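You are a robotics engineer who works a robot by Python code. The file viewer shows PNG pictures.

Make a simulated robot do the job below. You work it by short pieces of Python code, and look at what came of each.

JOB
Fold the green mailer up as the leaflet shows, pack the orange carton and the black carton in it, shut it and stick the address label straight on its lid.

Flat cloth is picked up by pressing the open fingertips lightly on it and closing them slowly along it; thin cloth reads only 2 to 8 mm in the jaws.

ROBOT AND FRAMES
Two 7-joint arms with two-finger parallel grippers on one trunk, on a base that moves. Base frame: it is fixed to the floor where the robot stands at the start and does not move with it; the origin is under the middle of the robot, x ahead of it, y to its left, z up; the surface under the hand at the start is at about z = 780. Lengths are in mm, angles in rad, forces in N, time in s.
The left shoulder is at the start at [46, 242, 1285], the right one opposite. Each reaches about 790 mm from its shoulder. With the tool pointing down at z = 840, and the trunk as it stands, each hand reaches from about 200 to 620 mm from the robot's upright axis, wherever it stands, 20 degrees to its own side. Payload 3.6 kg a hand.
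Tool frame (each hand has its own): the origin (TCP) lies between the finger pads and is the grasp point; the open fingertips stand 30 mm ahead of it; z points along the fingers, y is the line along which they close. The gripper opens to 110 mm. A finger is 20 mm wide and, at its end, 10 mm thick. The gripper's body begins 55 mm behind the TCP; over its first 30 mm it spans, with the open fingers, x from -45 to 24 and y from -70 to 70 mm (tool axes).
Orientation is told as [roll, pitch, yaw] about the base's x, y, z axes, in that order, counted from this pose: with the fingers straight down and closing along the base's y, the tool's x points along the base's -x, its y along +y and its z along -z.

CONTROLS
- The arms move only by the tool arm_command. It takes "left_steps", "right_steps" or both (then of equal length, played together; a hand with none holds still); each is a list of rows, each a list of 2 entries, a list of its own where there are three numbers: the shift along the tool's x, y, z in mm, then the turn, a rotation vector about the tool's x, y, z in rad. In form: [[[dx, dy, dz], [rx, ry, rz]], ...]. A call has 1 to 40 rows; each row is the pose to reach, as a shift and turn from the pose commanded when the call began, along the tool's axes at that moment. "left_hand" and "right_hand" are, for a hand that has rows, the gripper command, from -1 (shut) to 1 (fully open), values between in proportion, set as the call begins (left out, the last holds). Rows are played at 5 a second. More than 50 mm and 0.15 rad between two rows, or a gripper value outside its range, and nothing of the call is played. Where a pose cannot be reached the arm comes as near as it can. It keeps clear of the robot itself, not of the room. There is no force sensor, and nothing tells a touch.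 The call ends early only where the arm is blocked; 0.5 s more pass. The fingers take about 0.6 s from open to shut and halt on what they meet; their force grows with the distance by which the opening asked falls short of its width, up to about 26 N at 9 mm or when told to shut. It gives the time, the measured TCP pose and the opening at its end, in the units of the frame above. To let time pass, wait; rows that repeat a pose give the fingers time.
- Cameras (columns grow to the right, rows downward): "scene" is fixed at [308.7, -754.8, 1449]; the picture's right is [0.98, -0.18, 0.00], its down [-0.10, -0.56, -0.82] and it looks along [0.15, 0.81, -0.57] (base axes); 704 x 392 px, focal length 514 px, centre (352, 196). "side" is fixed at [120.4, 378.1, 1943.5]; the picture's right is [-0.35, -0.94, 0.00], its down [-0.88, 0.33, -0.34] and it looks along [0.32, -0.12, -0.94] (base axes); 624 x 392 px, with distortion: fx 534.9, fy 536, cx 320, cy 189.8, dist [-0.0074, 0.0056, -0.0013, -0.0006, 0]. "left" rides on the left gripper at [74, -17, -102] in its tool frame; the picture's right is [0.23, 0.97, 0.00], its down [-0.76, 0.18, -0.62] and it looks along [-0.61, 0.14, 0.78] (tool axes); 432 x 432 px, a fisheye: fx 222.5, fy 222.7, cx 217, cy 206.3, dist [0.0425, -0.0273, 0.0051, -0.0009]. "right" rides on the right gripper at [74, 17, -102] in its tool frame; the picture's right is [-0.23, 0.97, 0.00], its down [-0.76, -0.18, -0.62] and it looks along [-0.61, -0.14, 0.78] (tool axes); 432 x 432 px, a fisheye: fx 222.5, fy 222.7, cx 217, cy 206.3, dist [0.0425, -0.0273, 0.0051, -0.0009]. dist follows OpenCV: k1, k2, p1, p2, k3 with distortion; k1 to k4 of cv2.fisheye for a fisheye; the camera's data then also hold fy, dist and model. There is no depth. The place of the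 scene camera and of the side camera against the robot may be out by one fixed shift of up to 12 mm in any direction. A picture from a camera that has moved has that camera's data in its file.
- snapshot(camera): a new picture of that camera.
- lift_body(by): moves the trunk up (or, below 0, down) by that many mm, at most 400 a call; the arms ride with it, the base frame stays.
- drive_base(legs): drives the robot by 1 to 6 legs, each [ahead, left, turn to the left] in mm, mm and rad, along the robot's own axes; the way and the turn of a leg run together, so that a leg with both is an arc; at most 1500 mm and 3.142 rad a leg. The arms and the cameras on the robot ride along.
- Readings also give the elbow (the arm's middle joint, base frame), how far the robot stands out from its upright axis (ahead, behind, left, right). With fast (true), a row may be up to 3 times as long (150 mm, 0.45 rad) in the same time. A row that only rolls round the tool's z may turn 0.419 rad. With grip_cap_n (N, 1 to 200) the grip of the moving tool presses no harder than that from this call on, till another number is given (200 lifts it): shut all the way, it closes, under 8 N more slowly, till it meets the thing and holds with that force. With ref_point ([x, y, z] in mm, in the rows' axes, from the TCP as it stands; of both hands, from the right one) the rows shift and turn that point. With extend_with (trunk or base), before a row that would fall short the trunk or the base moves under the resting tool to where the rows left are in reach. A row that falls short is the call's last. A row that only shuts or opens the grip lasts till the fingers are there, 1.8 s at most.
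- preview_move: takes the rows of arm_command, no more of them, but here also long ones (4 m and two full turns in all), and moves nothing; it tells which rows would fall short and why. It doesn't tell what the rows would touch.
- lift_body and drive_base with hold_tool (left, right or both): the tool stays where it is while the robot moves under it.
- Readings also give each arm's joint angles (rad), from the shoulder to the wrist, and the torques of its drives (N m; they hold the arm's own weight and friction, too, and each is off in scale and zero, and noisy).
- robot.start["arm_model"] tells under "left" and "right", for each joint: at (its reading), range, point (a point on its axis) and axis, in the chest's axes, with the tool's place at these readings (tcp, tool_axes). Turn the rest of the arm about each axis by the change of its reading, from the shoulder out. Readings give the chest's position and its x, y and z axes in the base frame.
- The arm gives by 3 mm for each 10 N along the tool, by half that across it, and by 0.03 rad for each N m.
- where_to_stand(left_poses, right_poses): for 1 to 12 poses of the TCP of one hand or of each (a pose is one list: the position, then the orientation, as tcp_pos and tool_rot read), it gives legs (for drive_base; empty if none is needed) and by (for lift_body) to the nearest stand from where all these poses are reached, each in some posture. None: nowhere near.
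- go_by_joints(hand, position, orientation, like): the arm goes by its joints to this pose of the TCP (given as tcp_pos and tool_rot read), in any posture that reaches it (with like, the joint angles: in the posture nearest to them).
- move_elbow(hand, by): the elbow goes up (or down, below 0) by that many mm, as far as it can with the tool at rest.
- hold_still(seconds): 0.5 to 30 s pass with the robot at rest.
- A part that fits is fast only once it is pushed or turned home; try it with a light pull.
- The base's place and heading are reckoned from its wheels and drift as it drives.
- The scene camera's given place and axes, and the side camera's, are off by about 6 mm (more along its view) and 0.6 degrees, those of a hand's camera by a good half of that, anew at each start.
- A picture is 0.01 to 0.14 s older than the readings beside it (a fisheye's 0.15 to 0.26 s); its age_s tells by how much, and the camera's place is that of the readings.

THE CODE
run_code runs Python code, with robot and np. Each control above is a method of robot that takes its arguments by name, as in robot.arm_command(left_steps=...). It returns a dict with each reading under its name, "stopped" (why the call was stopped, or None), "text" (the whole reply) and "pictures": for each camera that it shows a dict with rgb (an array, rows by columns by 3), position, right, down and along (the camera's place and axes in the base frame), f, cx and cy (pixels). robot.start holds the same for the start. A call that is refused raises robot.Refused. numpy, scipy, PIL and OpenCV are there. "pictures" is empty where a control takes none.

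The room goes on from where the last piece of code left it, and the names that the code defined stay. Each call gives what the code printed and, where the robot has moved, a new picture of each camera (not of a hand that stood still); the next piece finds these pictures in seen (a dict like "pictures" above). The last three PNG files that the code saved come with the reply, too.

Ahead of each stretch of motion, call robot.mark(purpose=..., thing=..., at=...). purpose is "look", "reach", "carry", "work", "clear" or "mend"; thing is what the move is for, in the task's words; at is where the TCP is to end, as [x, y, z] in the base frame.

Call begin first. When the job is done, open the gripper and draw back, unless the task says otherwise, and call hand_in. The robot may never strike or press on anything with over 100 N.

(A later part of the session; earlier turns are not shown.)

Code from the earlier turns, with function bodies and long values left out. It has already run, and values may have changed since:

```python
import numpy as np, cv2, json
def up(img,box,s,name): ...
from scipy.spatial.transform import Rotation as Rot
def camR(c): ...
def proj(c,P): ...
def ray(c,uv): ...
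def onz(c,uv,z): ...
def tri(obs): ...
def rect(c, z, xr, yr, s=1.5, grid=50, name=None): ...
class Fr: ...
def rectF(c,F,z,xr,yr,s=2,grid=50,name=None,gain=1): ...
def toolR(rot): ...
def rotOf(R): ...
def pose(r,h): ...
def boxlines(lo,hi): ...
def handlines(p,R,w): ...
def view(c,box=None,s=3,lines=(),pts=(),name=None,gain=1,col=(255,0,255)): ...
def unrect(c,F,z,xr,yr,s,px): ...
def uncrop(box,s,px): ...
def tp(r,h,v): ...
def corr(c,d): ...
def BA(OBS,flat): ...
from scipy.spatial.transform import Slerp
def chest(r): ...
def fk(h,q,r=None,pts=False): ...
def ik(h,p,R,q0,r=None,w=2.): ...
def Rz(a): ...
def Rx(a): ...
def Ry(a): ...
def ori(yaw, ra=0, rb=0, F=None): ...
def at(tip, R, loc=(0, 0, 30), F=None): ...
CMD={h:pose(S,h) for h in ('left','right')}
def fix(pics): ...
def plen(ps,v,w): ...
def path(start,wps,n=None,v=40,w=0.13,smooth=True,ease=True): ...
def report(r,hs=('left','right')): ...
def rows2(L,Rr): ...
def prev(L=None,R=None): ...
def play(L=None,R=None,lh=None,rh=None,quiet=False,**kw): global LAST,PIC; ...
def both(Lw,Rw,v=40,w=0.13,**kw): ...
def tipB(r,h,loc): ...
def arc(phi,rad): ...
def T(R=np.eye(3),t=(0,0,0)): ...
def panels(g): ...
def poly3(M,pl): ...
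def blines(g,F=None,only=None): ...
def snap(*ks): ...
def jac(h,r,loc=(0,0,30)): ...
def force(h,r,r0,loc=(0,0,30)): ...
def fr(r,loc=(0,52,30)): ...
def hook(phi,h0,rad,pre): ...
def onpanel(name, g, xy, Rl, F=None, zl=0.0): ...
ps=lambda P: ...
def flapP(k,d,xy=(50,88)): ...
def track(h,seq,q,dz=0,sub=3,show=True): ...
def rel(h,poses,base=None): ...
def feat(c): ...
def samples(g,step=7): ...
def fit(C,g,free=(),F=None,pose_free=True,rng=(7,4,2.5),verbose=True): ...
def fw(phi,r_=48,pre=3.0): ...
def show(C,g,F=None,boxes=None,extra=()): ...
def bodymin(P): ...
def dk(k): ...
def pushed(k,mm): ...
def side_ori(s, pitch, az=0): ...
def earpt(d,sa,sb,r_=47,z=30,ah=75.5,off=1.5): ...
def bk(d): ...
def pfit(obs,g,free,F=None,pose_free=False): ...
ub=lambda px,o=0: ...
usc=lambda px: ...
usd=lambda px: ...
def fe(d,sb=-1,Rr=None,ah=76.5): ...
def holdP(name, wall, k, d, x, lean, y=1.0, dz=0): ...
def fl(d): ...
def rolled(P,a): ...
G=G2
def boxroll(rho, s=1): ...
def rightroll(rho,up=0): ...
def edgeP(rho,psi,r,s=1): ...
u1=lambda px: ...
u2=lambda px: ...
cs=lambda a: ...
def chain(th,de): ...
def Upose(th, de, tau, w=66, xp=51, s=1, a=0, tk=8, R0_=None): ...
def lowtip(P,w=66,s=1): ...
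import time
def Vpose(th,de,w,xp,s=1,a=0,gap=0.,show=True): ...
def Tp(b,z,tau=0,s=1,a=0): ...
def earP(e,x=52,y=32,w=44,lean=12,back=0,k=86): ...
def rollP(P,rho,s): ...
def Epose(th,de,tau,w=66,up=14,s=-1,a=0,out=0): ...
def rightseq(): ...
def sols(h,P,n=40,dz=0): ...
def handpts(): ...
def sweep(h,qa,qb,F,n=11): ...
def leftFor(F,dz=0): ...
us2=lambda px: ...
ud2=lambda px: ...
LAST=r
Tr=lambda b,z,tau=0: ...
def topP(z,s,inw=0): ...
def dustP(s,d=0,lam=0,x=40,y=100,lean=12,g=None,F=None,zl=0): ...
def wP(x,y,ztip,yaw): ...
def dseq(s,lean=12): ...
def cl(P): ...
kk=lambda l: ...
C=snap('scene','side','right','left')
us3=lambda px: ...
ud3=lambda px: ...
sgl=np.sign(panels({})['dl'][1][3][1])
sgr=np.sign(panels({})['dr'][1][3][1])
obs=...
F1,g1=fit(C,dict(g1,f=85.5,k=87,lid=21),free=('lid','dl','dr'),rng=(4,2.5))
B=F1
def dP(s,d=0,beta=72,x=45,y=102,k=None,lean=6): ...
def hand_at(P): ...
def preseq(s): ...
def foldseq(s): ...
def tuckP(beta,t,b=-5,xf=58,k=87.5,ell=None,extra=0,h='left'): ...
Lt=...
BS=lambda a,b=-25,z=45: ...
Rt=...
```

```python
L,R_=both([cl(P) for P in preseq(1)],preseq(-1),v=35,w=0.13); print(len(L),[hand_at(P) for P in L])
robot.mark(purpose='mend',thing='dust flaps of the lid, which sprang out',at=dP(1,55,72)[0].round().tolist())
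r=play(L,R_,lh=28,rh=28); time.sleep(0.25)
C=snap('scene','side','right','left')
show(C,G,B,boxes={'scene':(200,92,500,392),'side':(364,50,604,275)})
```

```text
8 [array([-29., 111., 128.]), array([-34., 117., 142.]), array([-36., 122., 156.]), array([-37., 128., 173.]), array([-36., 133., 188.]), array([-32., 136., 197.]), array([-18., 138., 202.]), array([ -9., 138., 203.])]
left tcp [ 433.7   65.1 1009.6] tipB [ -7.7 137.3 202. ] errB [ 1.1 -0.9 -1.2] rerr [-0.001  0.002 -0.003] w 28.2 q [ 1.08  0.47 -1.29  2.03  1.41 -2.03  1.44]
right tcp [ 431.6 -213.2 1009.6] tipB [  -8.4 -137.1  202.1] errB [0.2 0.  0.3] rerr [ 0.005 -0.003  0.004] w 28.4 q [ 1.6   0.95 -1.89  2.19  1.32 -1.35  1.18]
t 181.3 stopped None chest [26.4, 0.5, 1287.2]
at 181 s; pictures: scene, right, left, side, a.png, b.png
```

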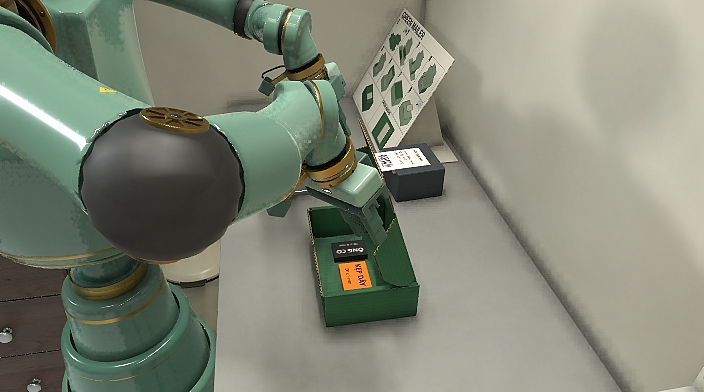

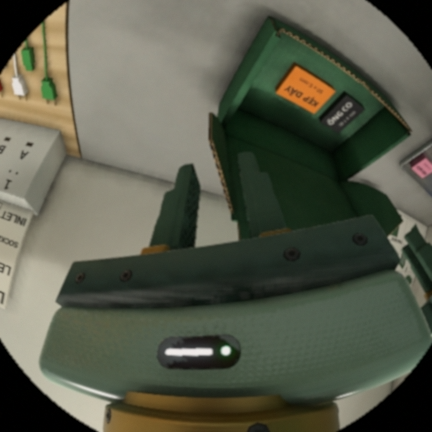

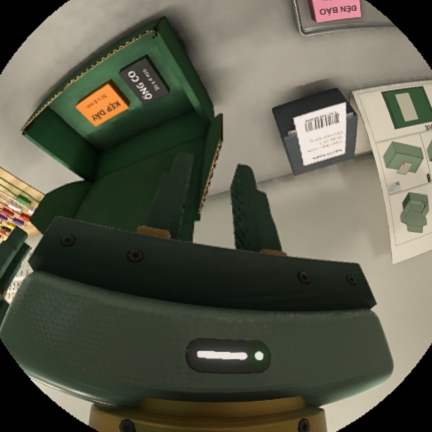

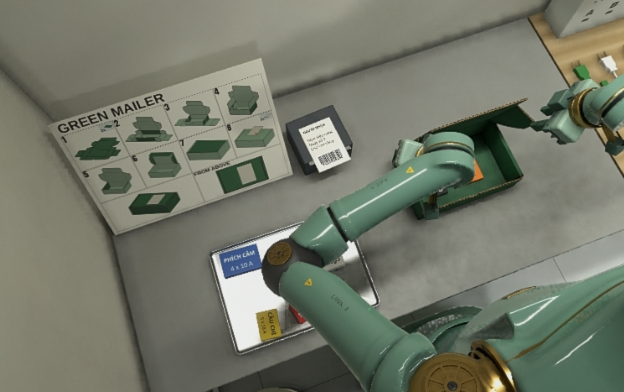

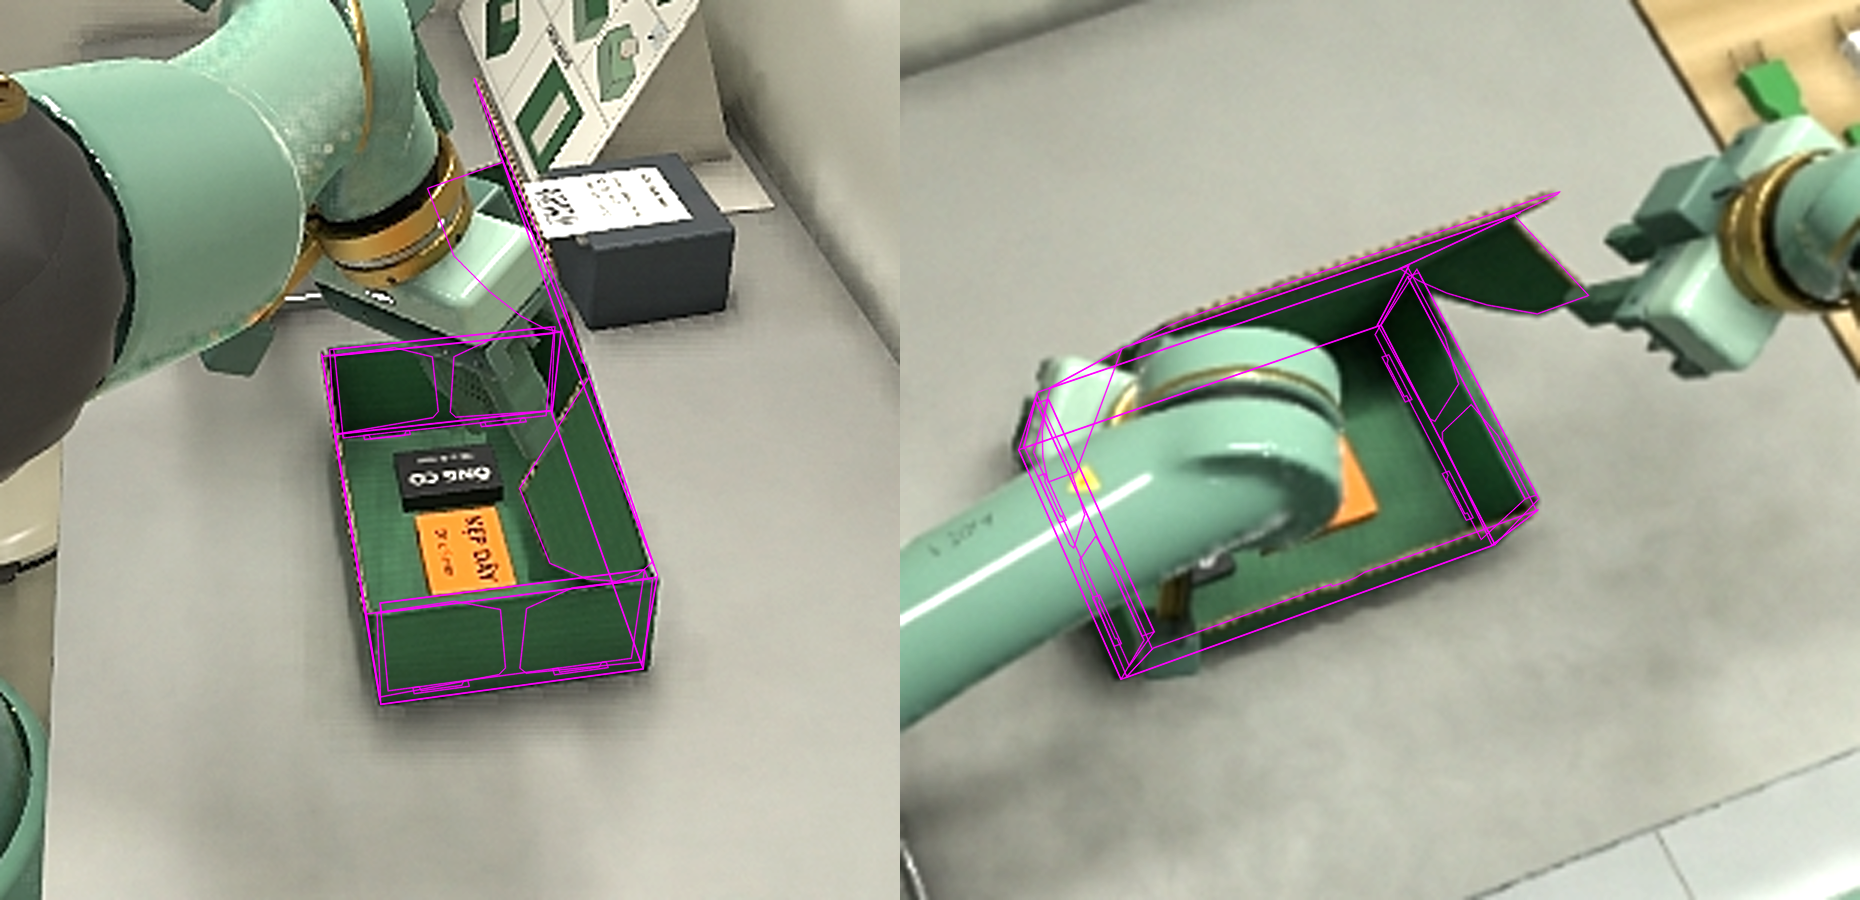

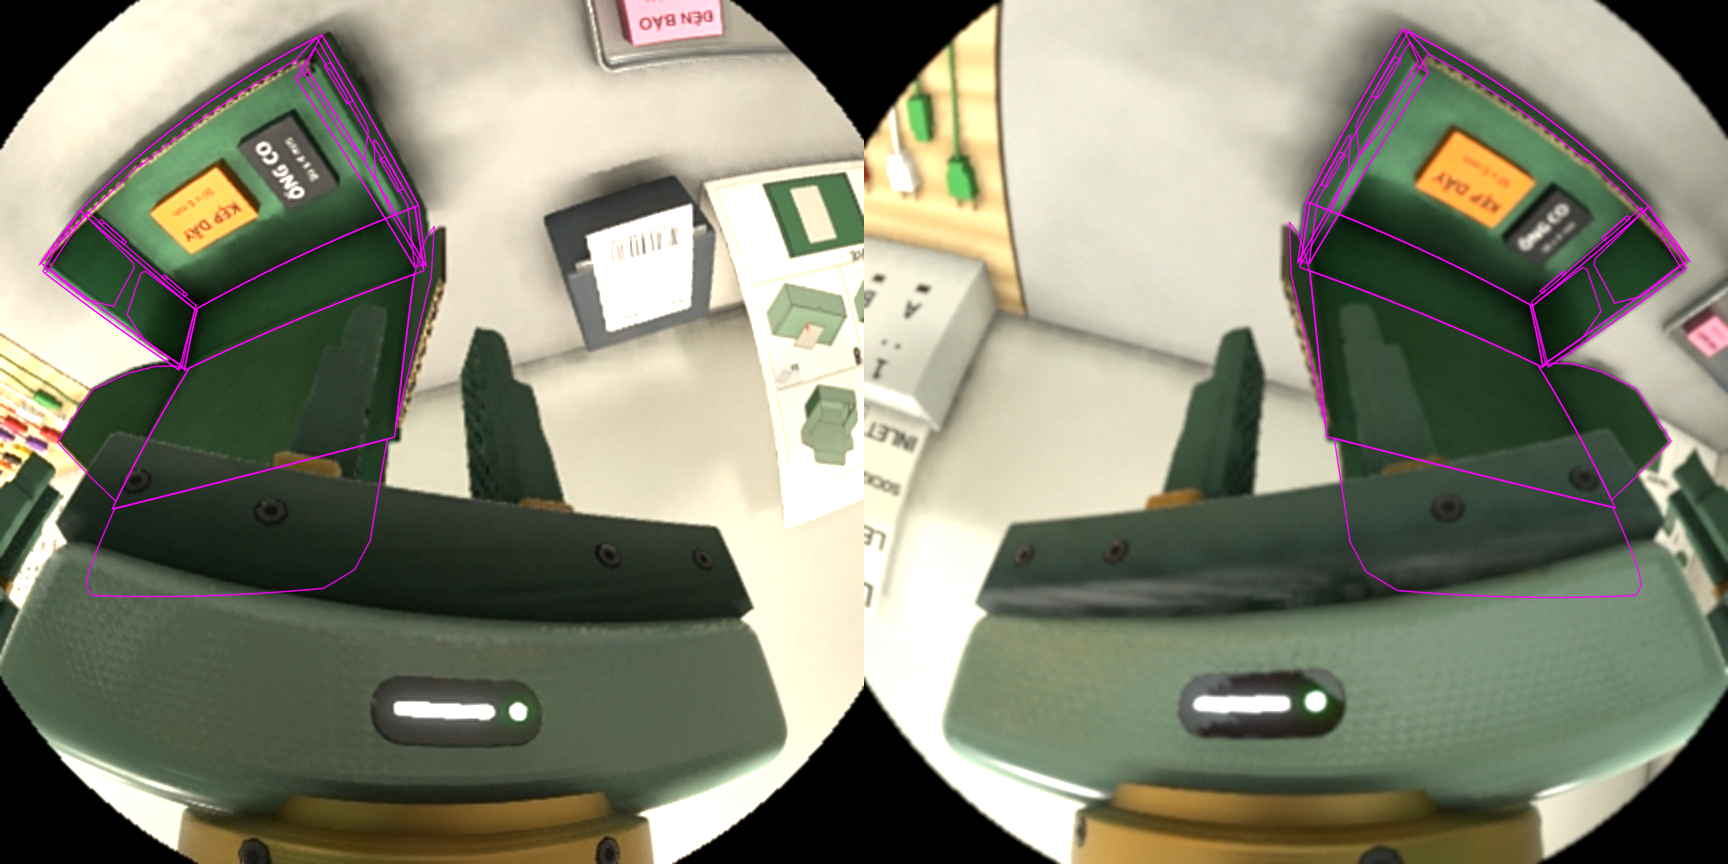

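```python
xy=((50,136),(47,115),(45.2,104),(45,102))
L=[cl(dP(1,54,72,x=x,y=y)) for x,y in xy]; R_=[dP(-1,55,72,x=x,y=y) for x,y in xy]
r=play(L,R_,lh=22,rh=22,quiet=True)
r=play([L[-1]],[R_[-1]],lh=0,rh=0,grip_cap_n=200)
if 0.8<r['left_width']<4 and 0.8<r['right_width']<4:
    sq=[(58,74,87),(65,77,87),(73,78.5,87),(81,79,87),(89,78,87),(95,74,87),(96,67,87.2),(96,59.5,87.5),(95,52,87.7),(94,46,88),(92,42,88),(90.5,41,88)]
    L=[cl(dP(1,d,be,k=k)) for d,be,k in sq]; R_=[dP(-1,d,be,k=k) for d,be,k in sq]
    if prev(L,R_):
        robot.mark(purpose='work',thing='dust flaps and lid of the mailer',at=L[-1][0].round().tolist())
        r=play(L,R_); time.sleep(0.25)
        C=snap('scene','side','right','left')
        G.update(dl=90,dr=90,lid=51,k=88)
        show(C,G,B,boxes={'scene':(200,92,500,392),'side':(364,50,604,275)})
```

```text
left tcp [453.7  62.4 965.6] tipB [ 12.2 134.5 158. ] errB [ 0.3 -0.2 -1.5] rerr [-0.007  0.005 -0.001] w 2.3 q [ 1.    0.44 -1.3   1.89  1.24 -1.87  1.26]
right tcp [ 451.4 -208.9  964. ] tipB [  11.3 -132.9  156.4] errB [-0.3  0.4 -1.4] rerr [0.001 0.001 0.003] w 2.0 q [ 1.5   0.88 -1.9   2.05  1.22 -1.25  1.13]
t 183.0 stopped None chest [26.4, 0.4, 1287.2]
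preview: every row is in reach
left tcp [398.8  31.  903.2] tipB [-29.5 104.9 105.9] errB [ 0.1 -3.1 -0.7] rerr [-0.003  0.004 -0.   ] w 2.3 q [ 0.81  0.35 -1.7   1.91  0.37 -1.93  2.33]
right tcp [ 396.3 -181.   901.7] tipB [ -30.9 -107.2  104.6] errB [-1.5  0.  -0.7] rerr [-0.004 -0.005 -0.003] w 2.0 q [ 1.1   0.74 -2.06  2.13  0.26 -1.72  2.51]
t 185.9 stopped None chest [26.5, 0.0, 1288.2]
at 186 s; pictures: scene, right, left, side, a.png, b.png
```

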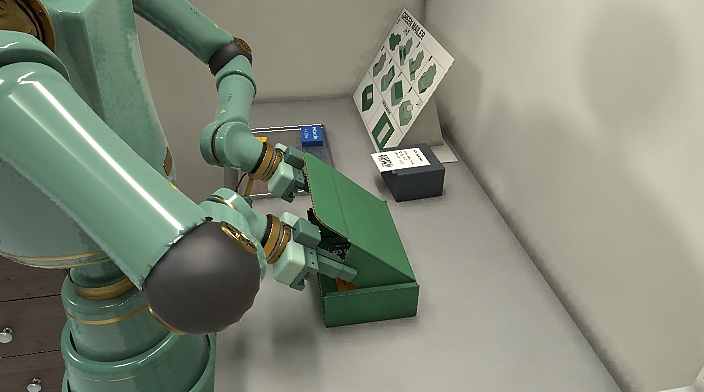

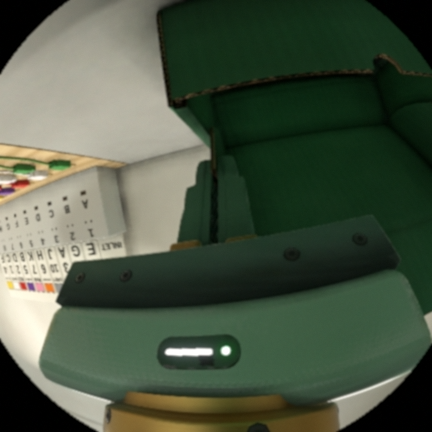

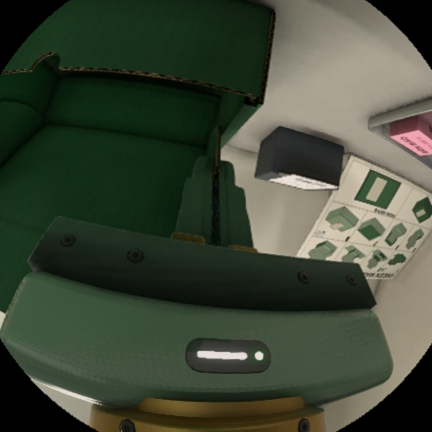

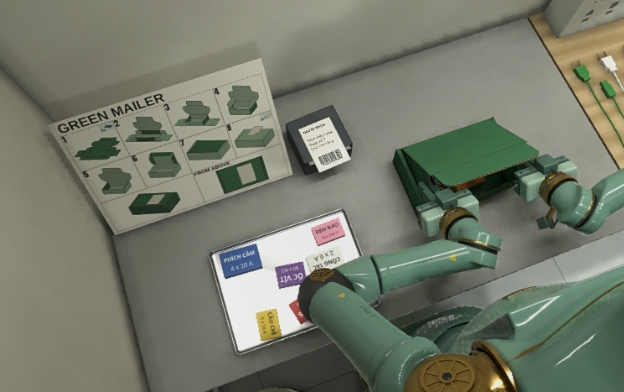

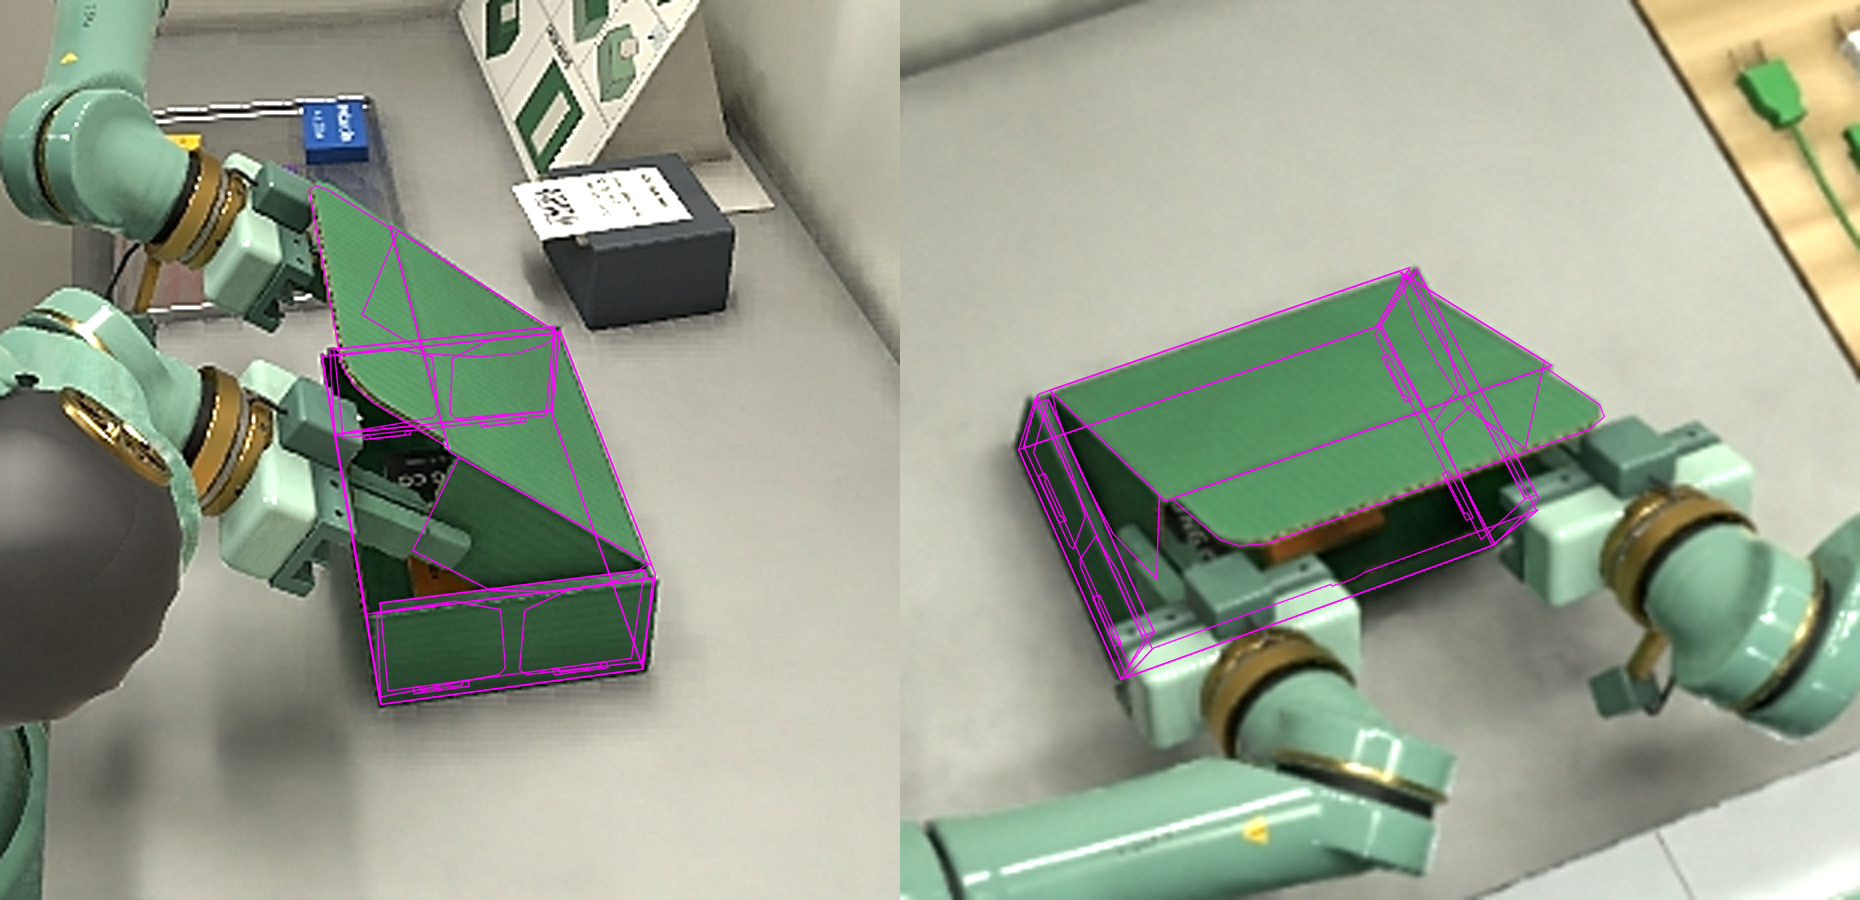

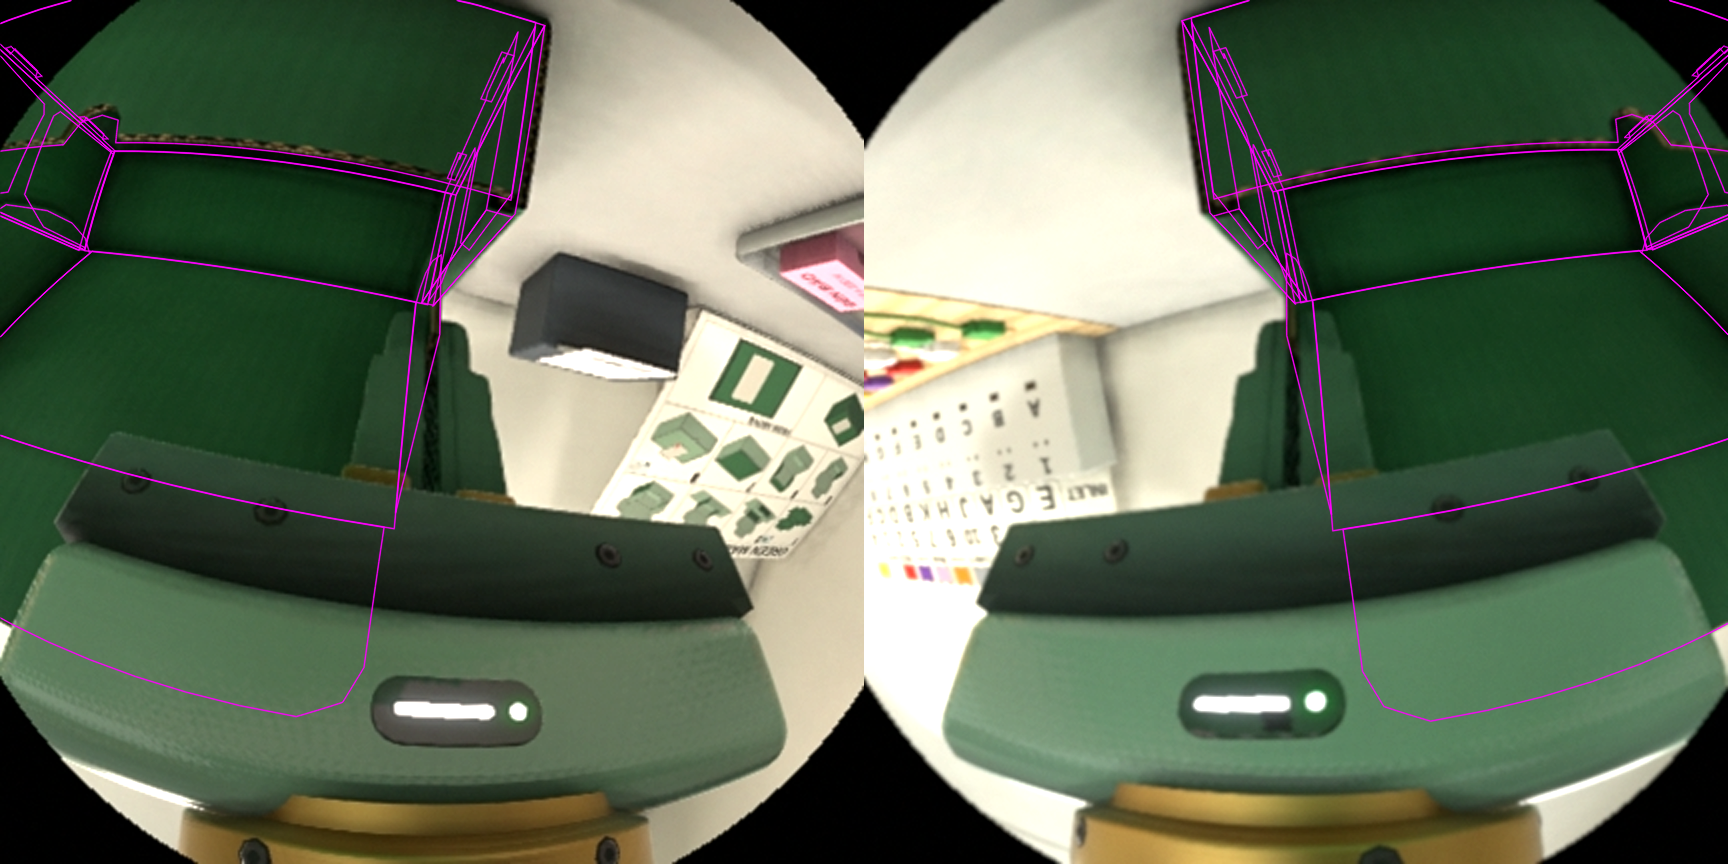

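```python
P0=CMD['left']; Pr=cl(dP(1,90,41,x=49,y=137,k=88))
T0=tuckP(41,0,k=88); T0=(T0[0]+[0,0,1.0],T0[1])
Lw=[at([-63,160,132],Pr[1]),at([-74,182,175],ori(0,0,-38)),at([-84,150,226],ori(0,0,-18)),at([-76,60,234],ori(0,0,-3)),at([-69,0,226],T0[1])]
L=[P0,cl(dP(1,90,41,x=47,y=120,k=88)),Pr]+path(Pr,Lw,v=42,w=0.14)+[(T0[0]+[0,0,5],T0[1]),T0]
print(len(L),[hand_at(P) for P in L])
if prev(L):
    robot.mark(purpose='reach',thing='tuck flap of the lid',at=T0[0].round().tolist())
    r=play(L,None,lh=50); time.sleep(0.25)
    C=snap('scene','side','right','left'); pL,RL=pose(LAST,'left')
    show(C,G,B,boxes={'scene':(200,92,500,392),'side':(364,50,604,275)},extra=handlines(pL,RL,50))
```

```text
16 [array([-30., 108., 107.]), array([-44., 108., 117.]), array([-59., 108., 127.]), array([-61., 141., 128.]), array([-65., 166., 135.]), array([-70., 178., 155.]), array([-74., 182., 177.]), array([-78., 175., 199.]), array([-82., 160., 220.]), array([-84., 140., 228.]), array([-81., 100., 233.]), array([-76.,  57., 234.]), array([-71.,  19., 230.]), array([-69.,  -0., 226.]), array([-67.,  -5., 213.]), array([-67.,  -5., 208.])]
preview: every row is in reach
left tcp [ 387.5  -78.9 1018.4] tipB [-67.   -5.1 208.5] errB [0.5 0.  0.2] rerr [-0.003  0.001 -0.007] w 50.5 q [ 1.15 -0.06 -1.25  1.47  1.96 -2.33  2.26]
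right tcp [ 396.6 -180.8  902.2] tipB [ -30.7 -107.1  105. ] errB [-1.2  0.2 -0.2] rerr [-0.005  0.001 -0.004] w 2.0 q [ 1.11  0.74 -2.06  2.13  0.27 -1.71  2.51]
t 190.0 stopped None chest [26.5, 0.4, 1288.2]
at 190 s; pictures: scene, left, side, a.png, b.png
```

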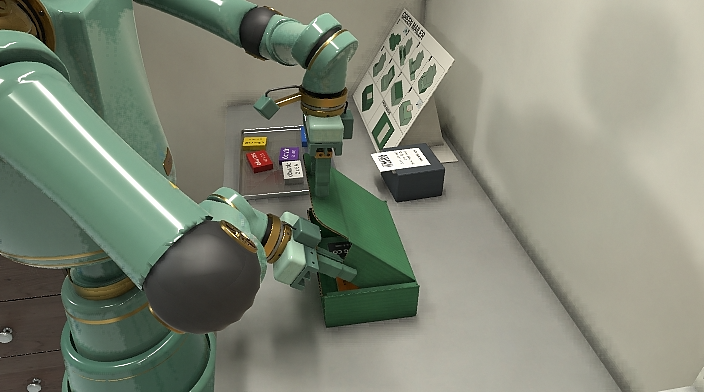

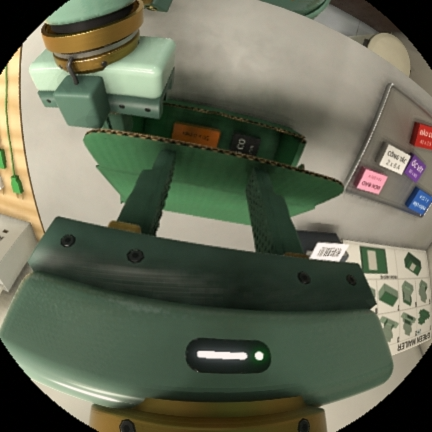

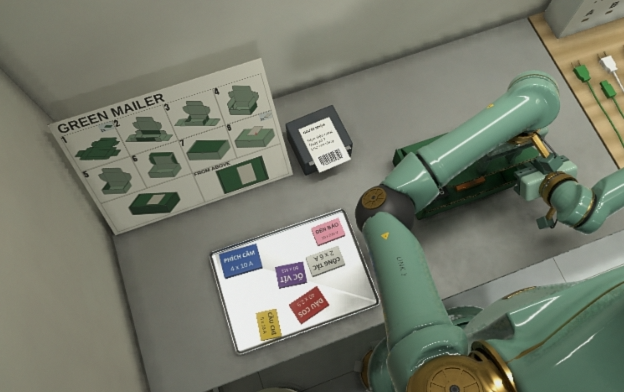

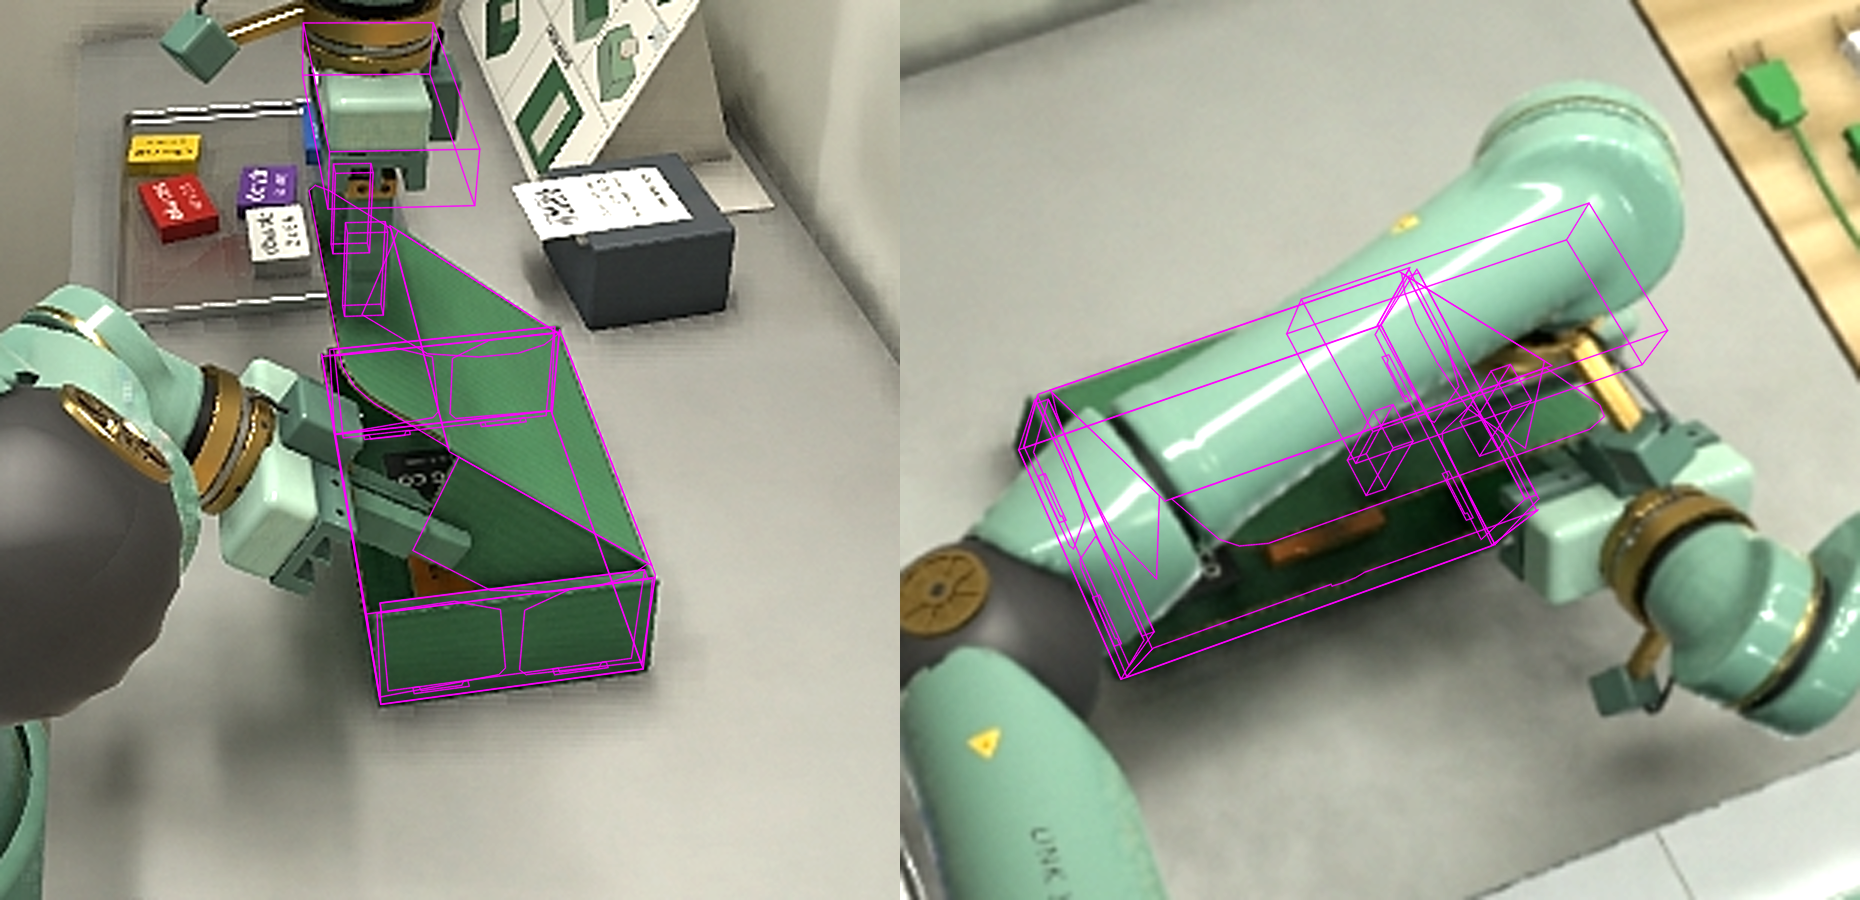

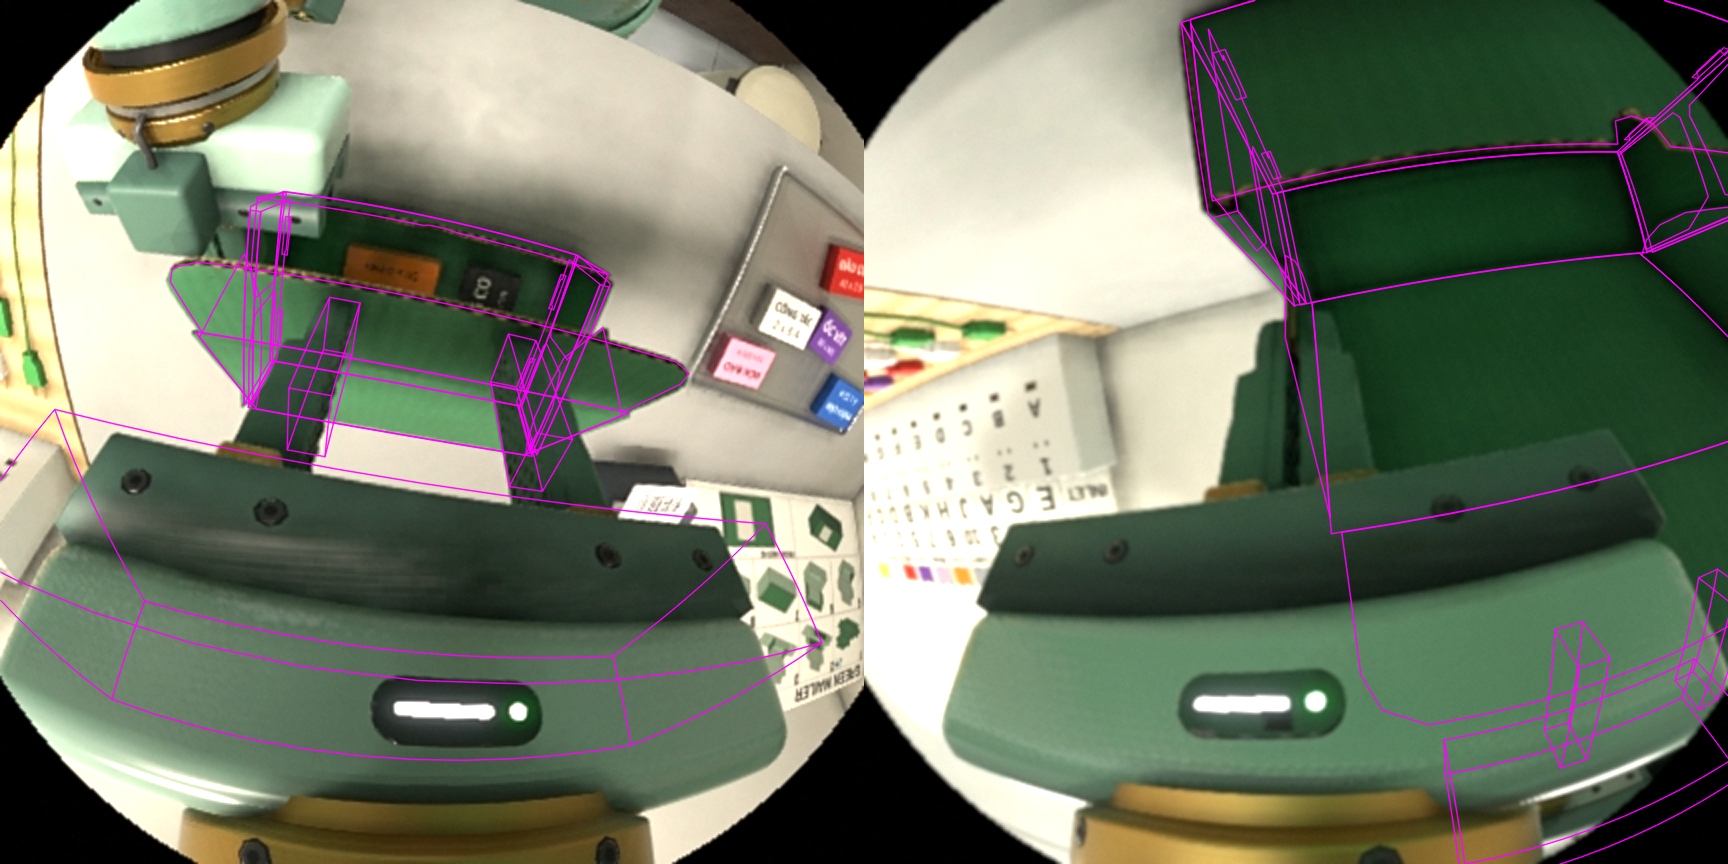

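```python
BS=lambda a,b=-25,z=45:at([a,b,z],ori(0,22,9))
P0=CMD['right']; Pr=dP(-1,90,41,x=49,y=137,k=88)
Rw=[at([-62,-170,130],Pr[1]),at([-40,-200,130],ori(0,8,-40)),at([30,-200,122],ori(0,15,-14)),at([102,-140,100],ori(0,22,7)),BS(101,-48,62),BS(93,-27,47)]
R_=[P0,dP(-1,90,41,x=47,y=120,k=88),Pr]+path(Pr,Rw,v=42,w=0.14)+[BS(89.5)]
print(len(R_),[hand_at(P) for P in R_])
print([B.l(R_[-1][0]+R_[-1][1]@[10,y,30]).round(1) for y in (-36,36)])
if prev(None,R_):
    robot.mark(purpose='reach',thing='back wall of the mailer, to steady it',at=R_[-1][0].round().tolist())
    r=play(None,R_,rh=64); time.sleep(0.25)
    C=snap('scene','side','right','left')
    F1,g1=fit(C,dict(G,lid=47,tuck=12),free=('lid','tuck'))
    show(C,g1,F1,boxes={'scene':(200,92,500,392),'side':(364,50,604,275)})
```

```text
19 [array([ -30., -107.,  105.]), array([ -44., -107.,  116.]), array([ -59., -107.,  125.]), array([ -61., -139.,  127.]), array([ -62., -171.,  130.]), array([ -57., -189.,  130.]), array([ -44., -199.,  130.]), array([ -31., -201.,  129.]), array([ -13., -201.,  126.]), array([   7., -201.,  124.]), array([  29., -200.,  122.]), array([  56., -191.,  118.]), array([  87., -170.,  110.]), array([ 102., -144.,  101.]), array([ 102., -114.,   90.]), array([101., -76.,  75.]), array([100., -41.,  58.]), array([ 93., -27.,  47.]), array([ 90., -25.,  45.])]
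[array([ 77.5, -58.4,  33.2]), array([81.7,  8.4, 59.9])]
preview: every row is in reach
left tcp [ 387.9  -78.9 1018.4] tipB [-66.6  -5.1 208.5] errB [0.9 0.  0.2] rerr [-0.003  0.001 -0.007] w 50.4 q [ 1.15 -0.06 -1.25  1.47  1.96 -2.33  2.25]
right tcp [ 546.  -110.4  852.8] tipB [ 89.5 -24.5  45.3] errB [-0.   0.4  0.3] rerr [ 0.003 -0.003 -0.   ] w 63.4 q [ 1.25  0.17 -1.83  0.59  2.44 -1.28  0.62]
t 194.7 stopped None chest [26.8, 0.3, 1288.6]
fit [451.1 -74.7] -0.37 shift [-1.2 -0.5] {'lid': np.float64(49.6), 'tuck': np.float64(4.2)} rms 1.21 {'base': 62, 'f': 70, 'k': 89, 'efr': 19, 'efl': 10, 'ekr': 9, 'sl': 24, 'sr': 54, 'lid': 103, 'tuck': 33, 'ekl': 8, 'tr': 8, 'dl': 13, 'dr': 16, 'tl': 5}
at 195 s; pictures: scene, right, side, a.png, b.png
```

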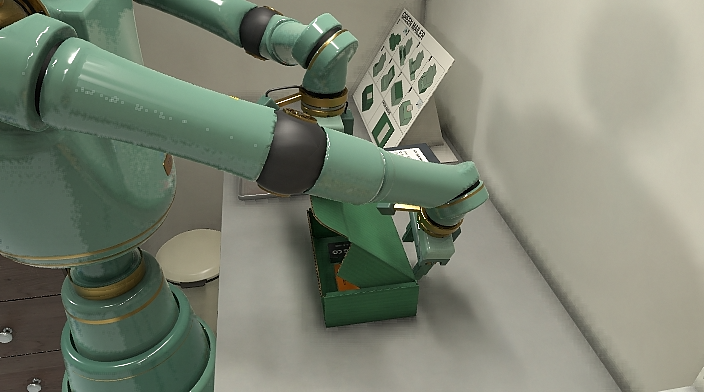

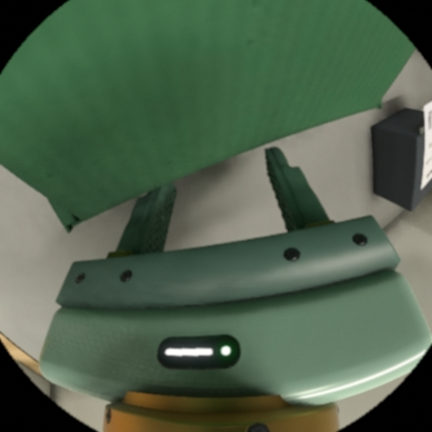

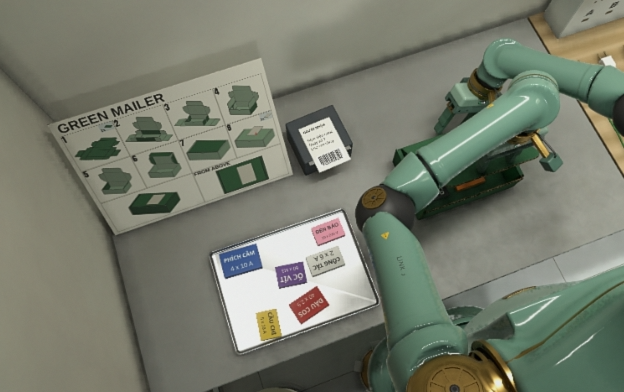

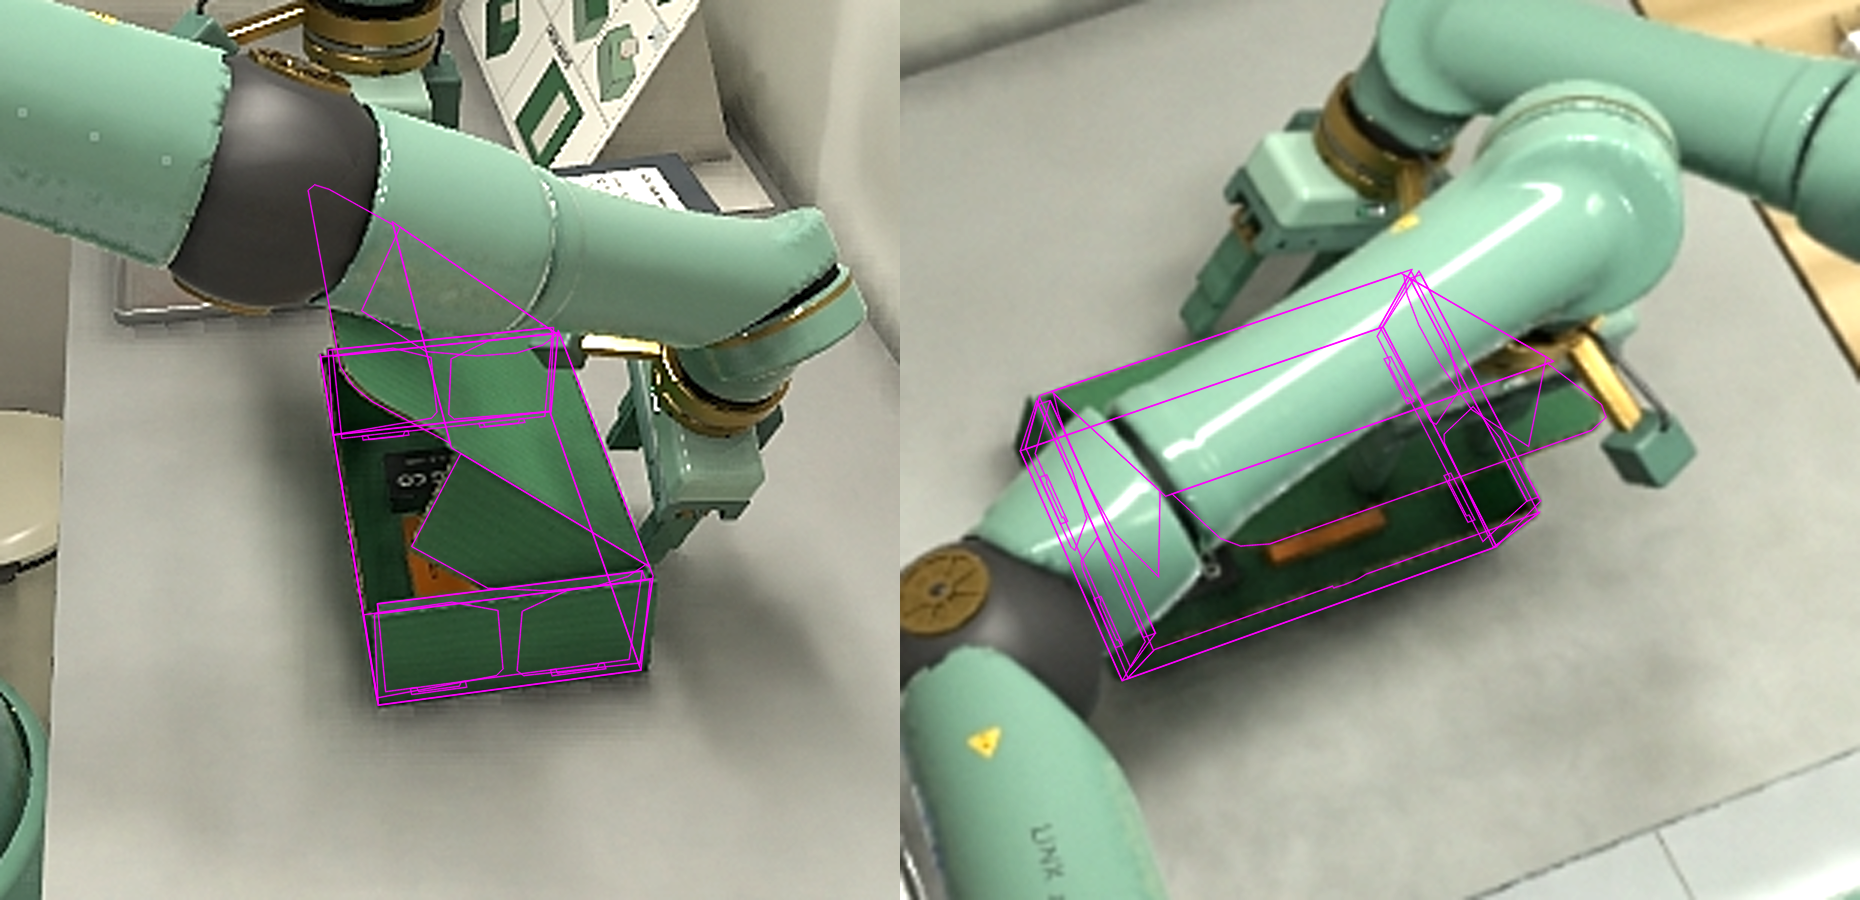

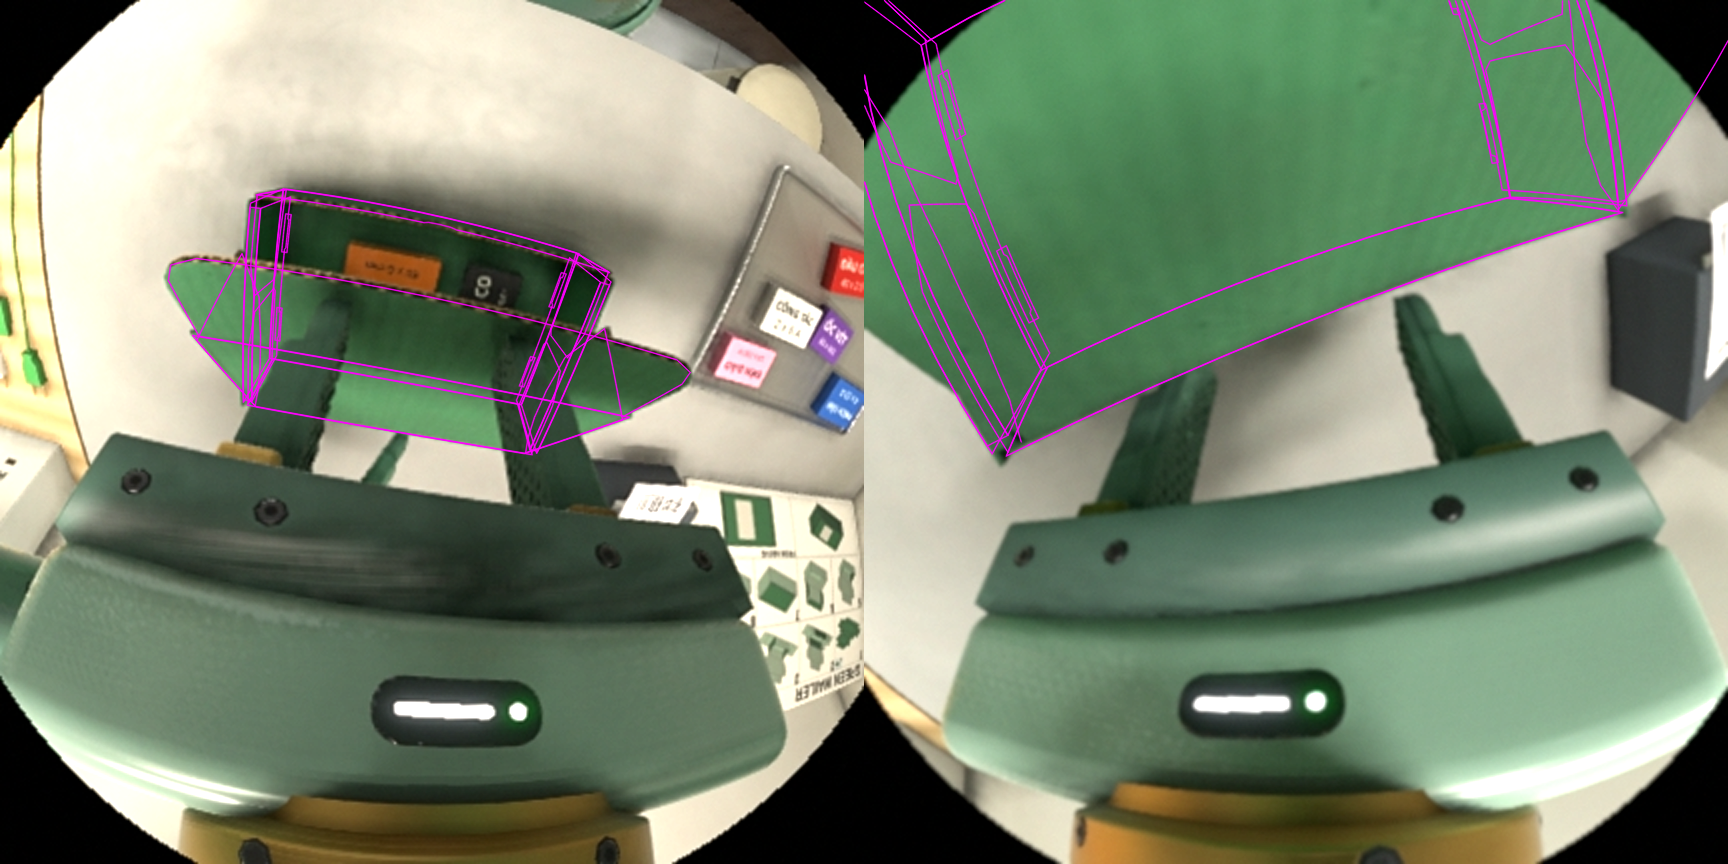

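```python
B=Fr(451.6,-74.5,np.radians(-0.3),780.)
BS=lambda a,b=-25,z=45:at([a,b,z],ori(3,22,9))
print([B.l(BS(87.3)[0]+BS(87.3)[1]@[10,y,30]).round(1) for y in (-36,36)])
sq=[(42,9,0),(41.5,19,0),(41,30,0.3),(40.5,41,0.5),(40,52,1),(39,62,1.3),(38,72,1.7),(37,82,2),(35.5,91,2.3),(34,99,2.7),(32.5,104,3)]
L=[tuckP(be,t,k=88,extra=e) for be,t,e in sq]; R_=[BS(a) for a in np.r_[88,87.3,87,np.linspace(87,85,8)]]
print([hand_at(P) for P in L])
if prev(L,R_):
    robot.mark(purpose='work',thing='tuck flap of the lid',at=L[-1][0].round().tolist())
    r0=LAST; r=play(L,R_); time.sleep(0.25)
    print(force('left',r,r0),force('right',r,r0))
    C=snap('scene','side','right','left')
    F1,g1=fit(C,dict(G,lid=59.5,tuck=104),free=('lid','tuck'))
    show(C,g1,F1,boxes={'scene':(200,92,500,392),'side':(364,50,604,275)})
```

```text
[array([ 77.2, -58.8,  32.8]), array([77.7,  7.8, 60. ])]
[array([-71.,  -5., 203.]), array([-77.,  -5., 193.]), array([-81.,  -5., 181.]), array([-83.,  -5., 169.]), array([-83.,  -5., 158.]), array([-82.,  -5., 149.]), array([-80.,  -5., 140.]), array([-77.,  -5., 131.]), array([-73.,  -5., 123.]), array([-70.,  -5., 117.]), array([-67.,  -5., 112.])]
preview: every row is in reach
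left tcp [374.8 -80.2 921. ] tipB [-67.4  -6.3 112.5] errB [-0.1 -1.1  0.8] rerr [-0.006  0.003 -0.002] w 50.5 q [ 0.91 -0.02 -1.43  1.61  1.22 -2.07  2.18]
right tcp [ 541.8 -110.7  851.6] tipB [ 86.1 -24.5  44.1] errB [ 1.   0.5 -0.9] rerr [-0.    -0.002  0.   ] w 63.4 q [ 1.26  0.2  -1.83  0.65  2.42 -1.25  0.59]
t 197.2 stopped None chest [26.9, 0.4, 1288.3]
(array([-0.2,  1.1,  0.4]), array([-2.14, -0.89, -0.94,  1.05, -0.25, -0.15,  0.1 ])) (array([-1.4,  0.6, -0.1]), array([-0.26, -0.14,  0.67, -0.07, -0.05, -0.03, -0.06]))
fit [450.6 -73.3] -1.03 shift [-1.   1.2] {'lid': np.float64(72.8), 'tuck': np.float64(104.0)} rms 1.53 {'base': 50, 'f': 16, 'k': 89, 'efr': 1, 'ekr': 10, 'sr': 51, 'lid': 88, 'efl': 1, 'ekl': 17, 'sl': 28, 'tr': 15, 'dr': 18, 'tl': 2}
at 197 s; pictures: scene, right, left, side, a.png, b.png
```

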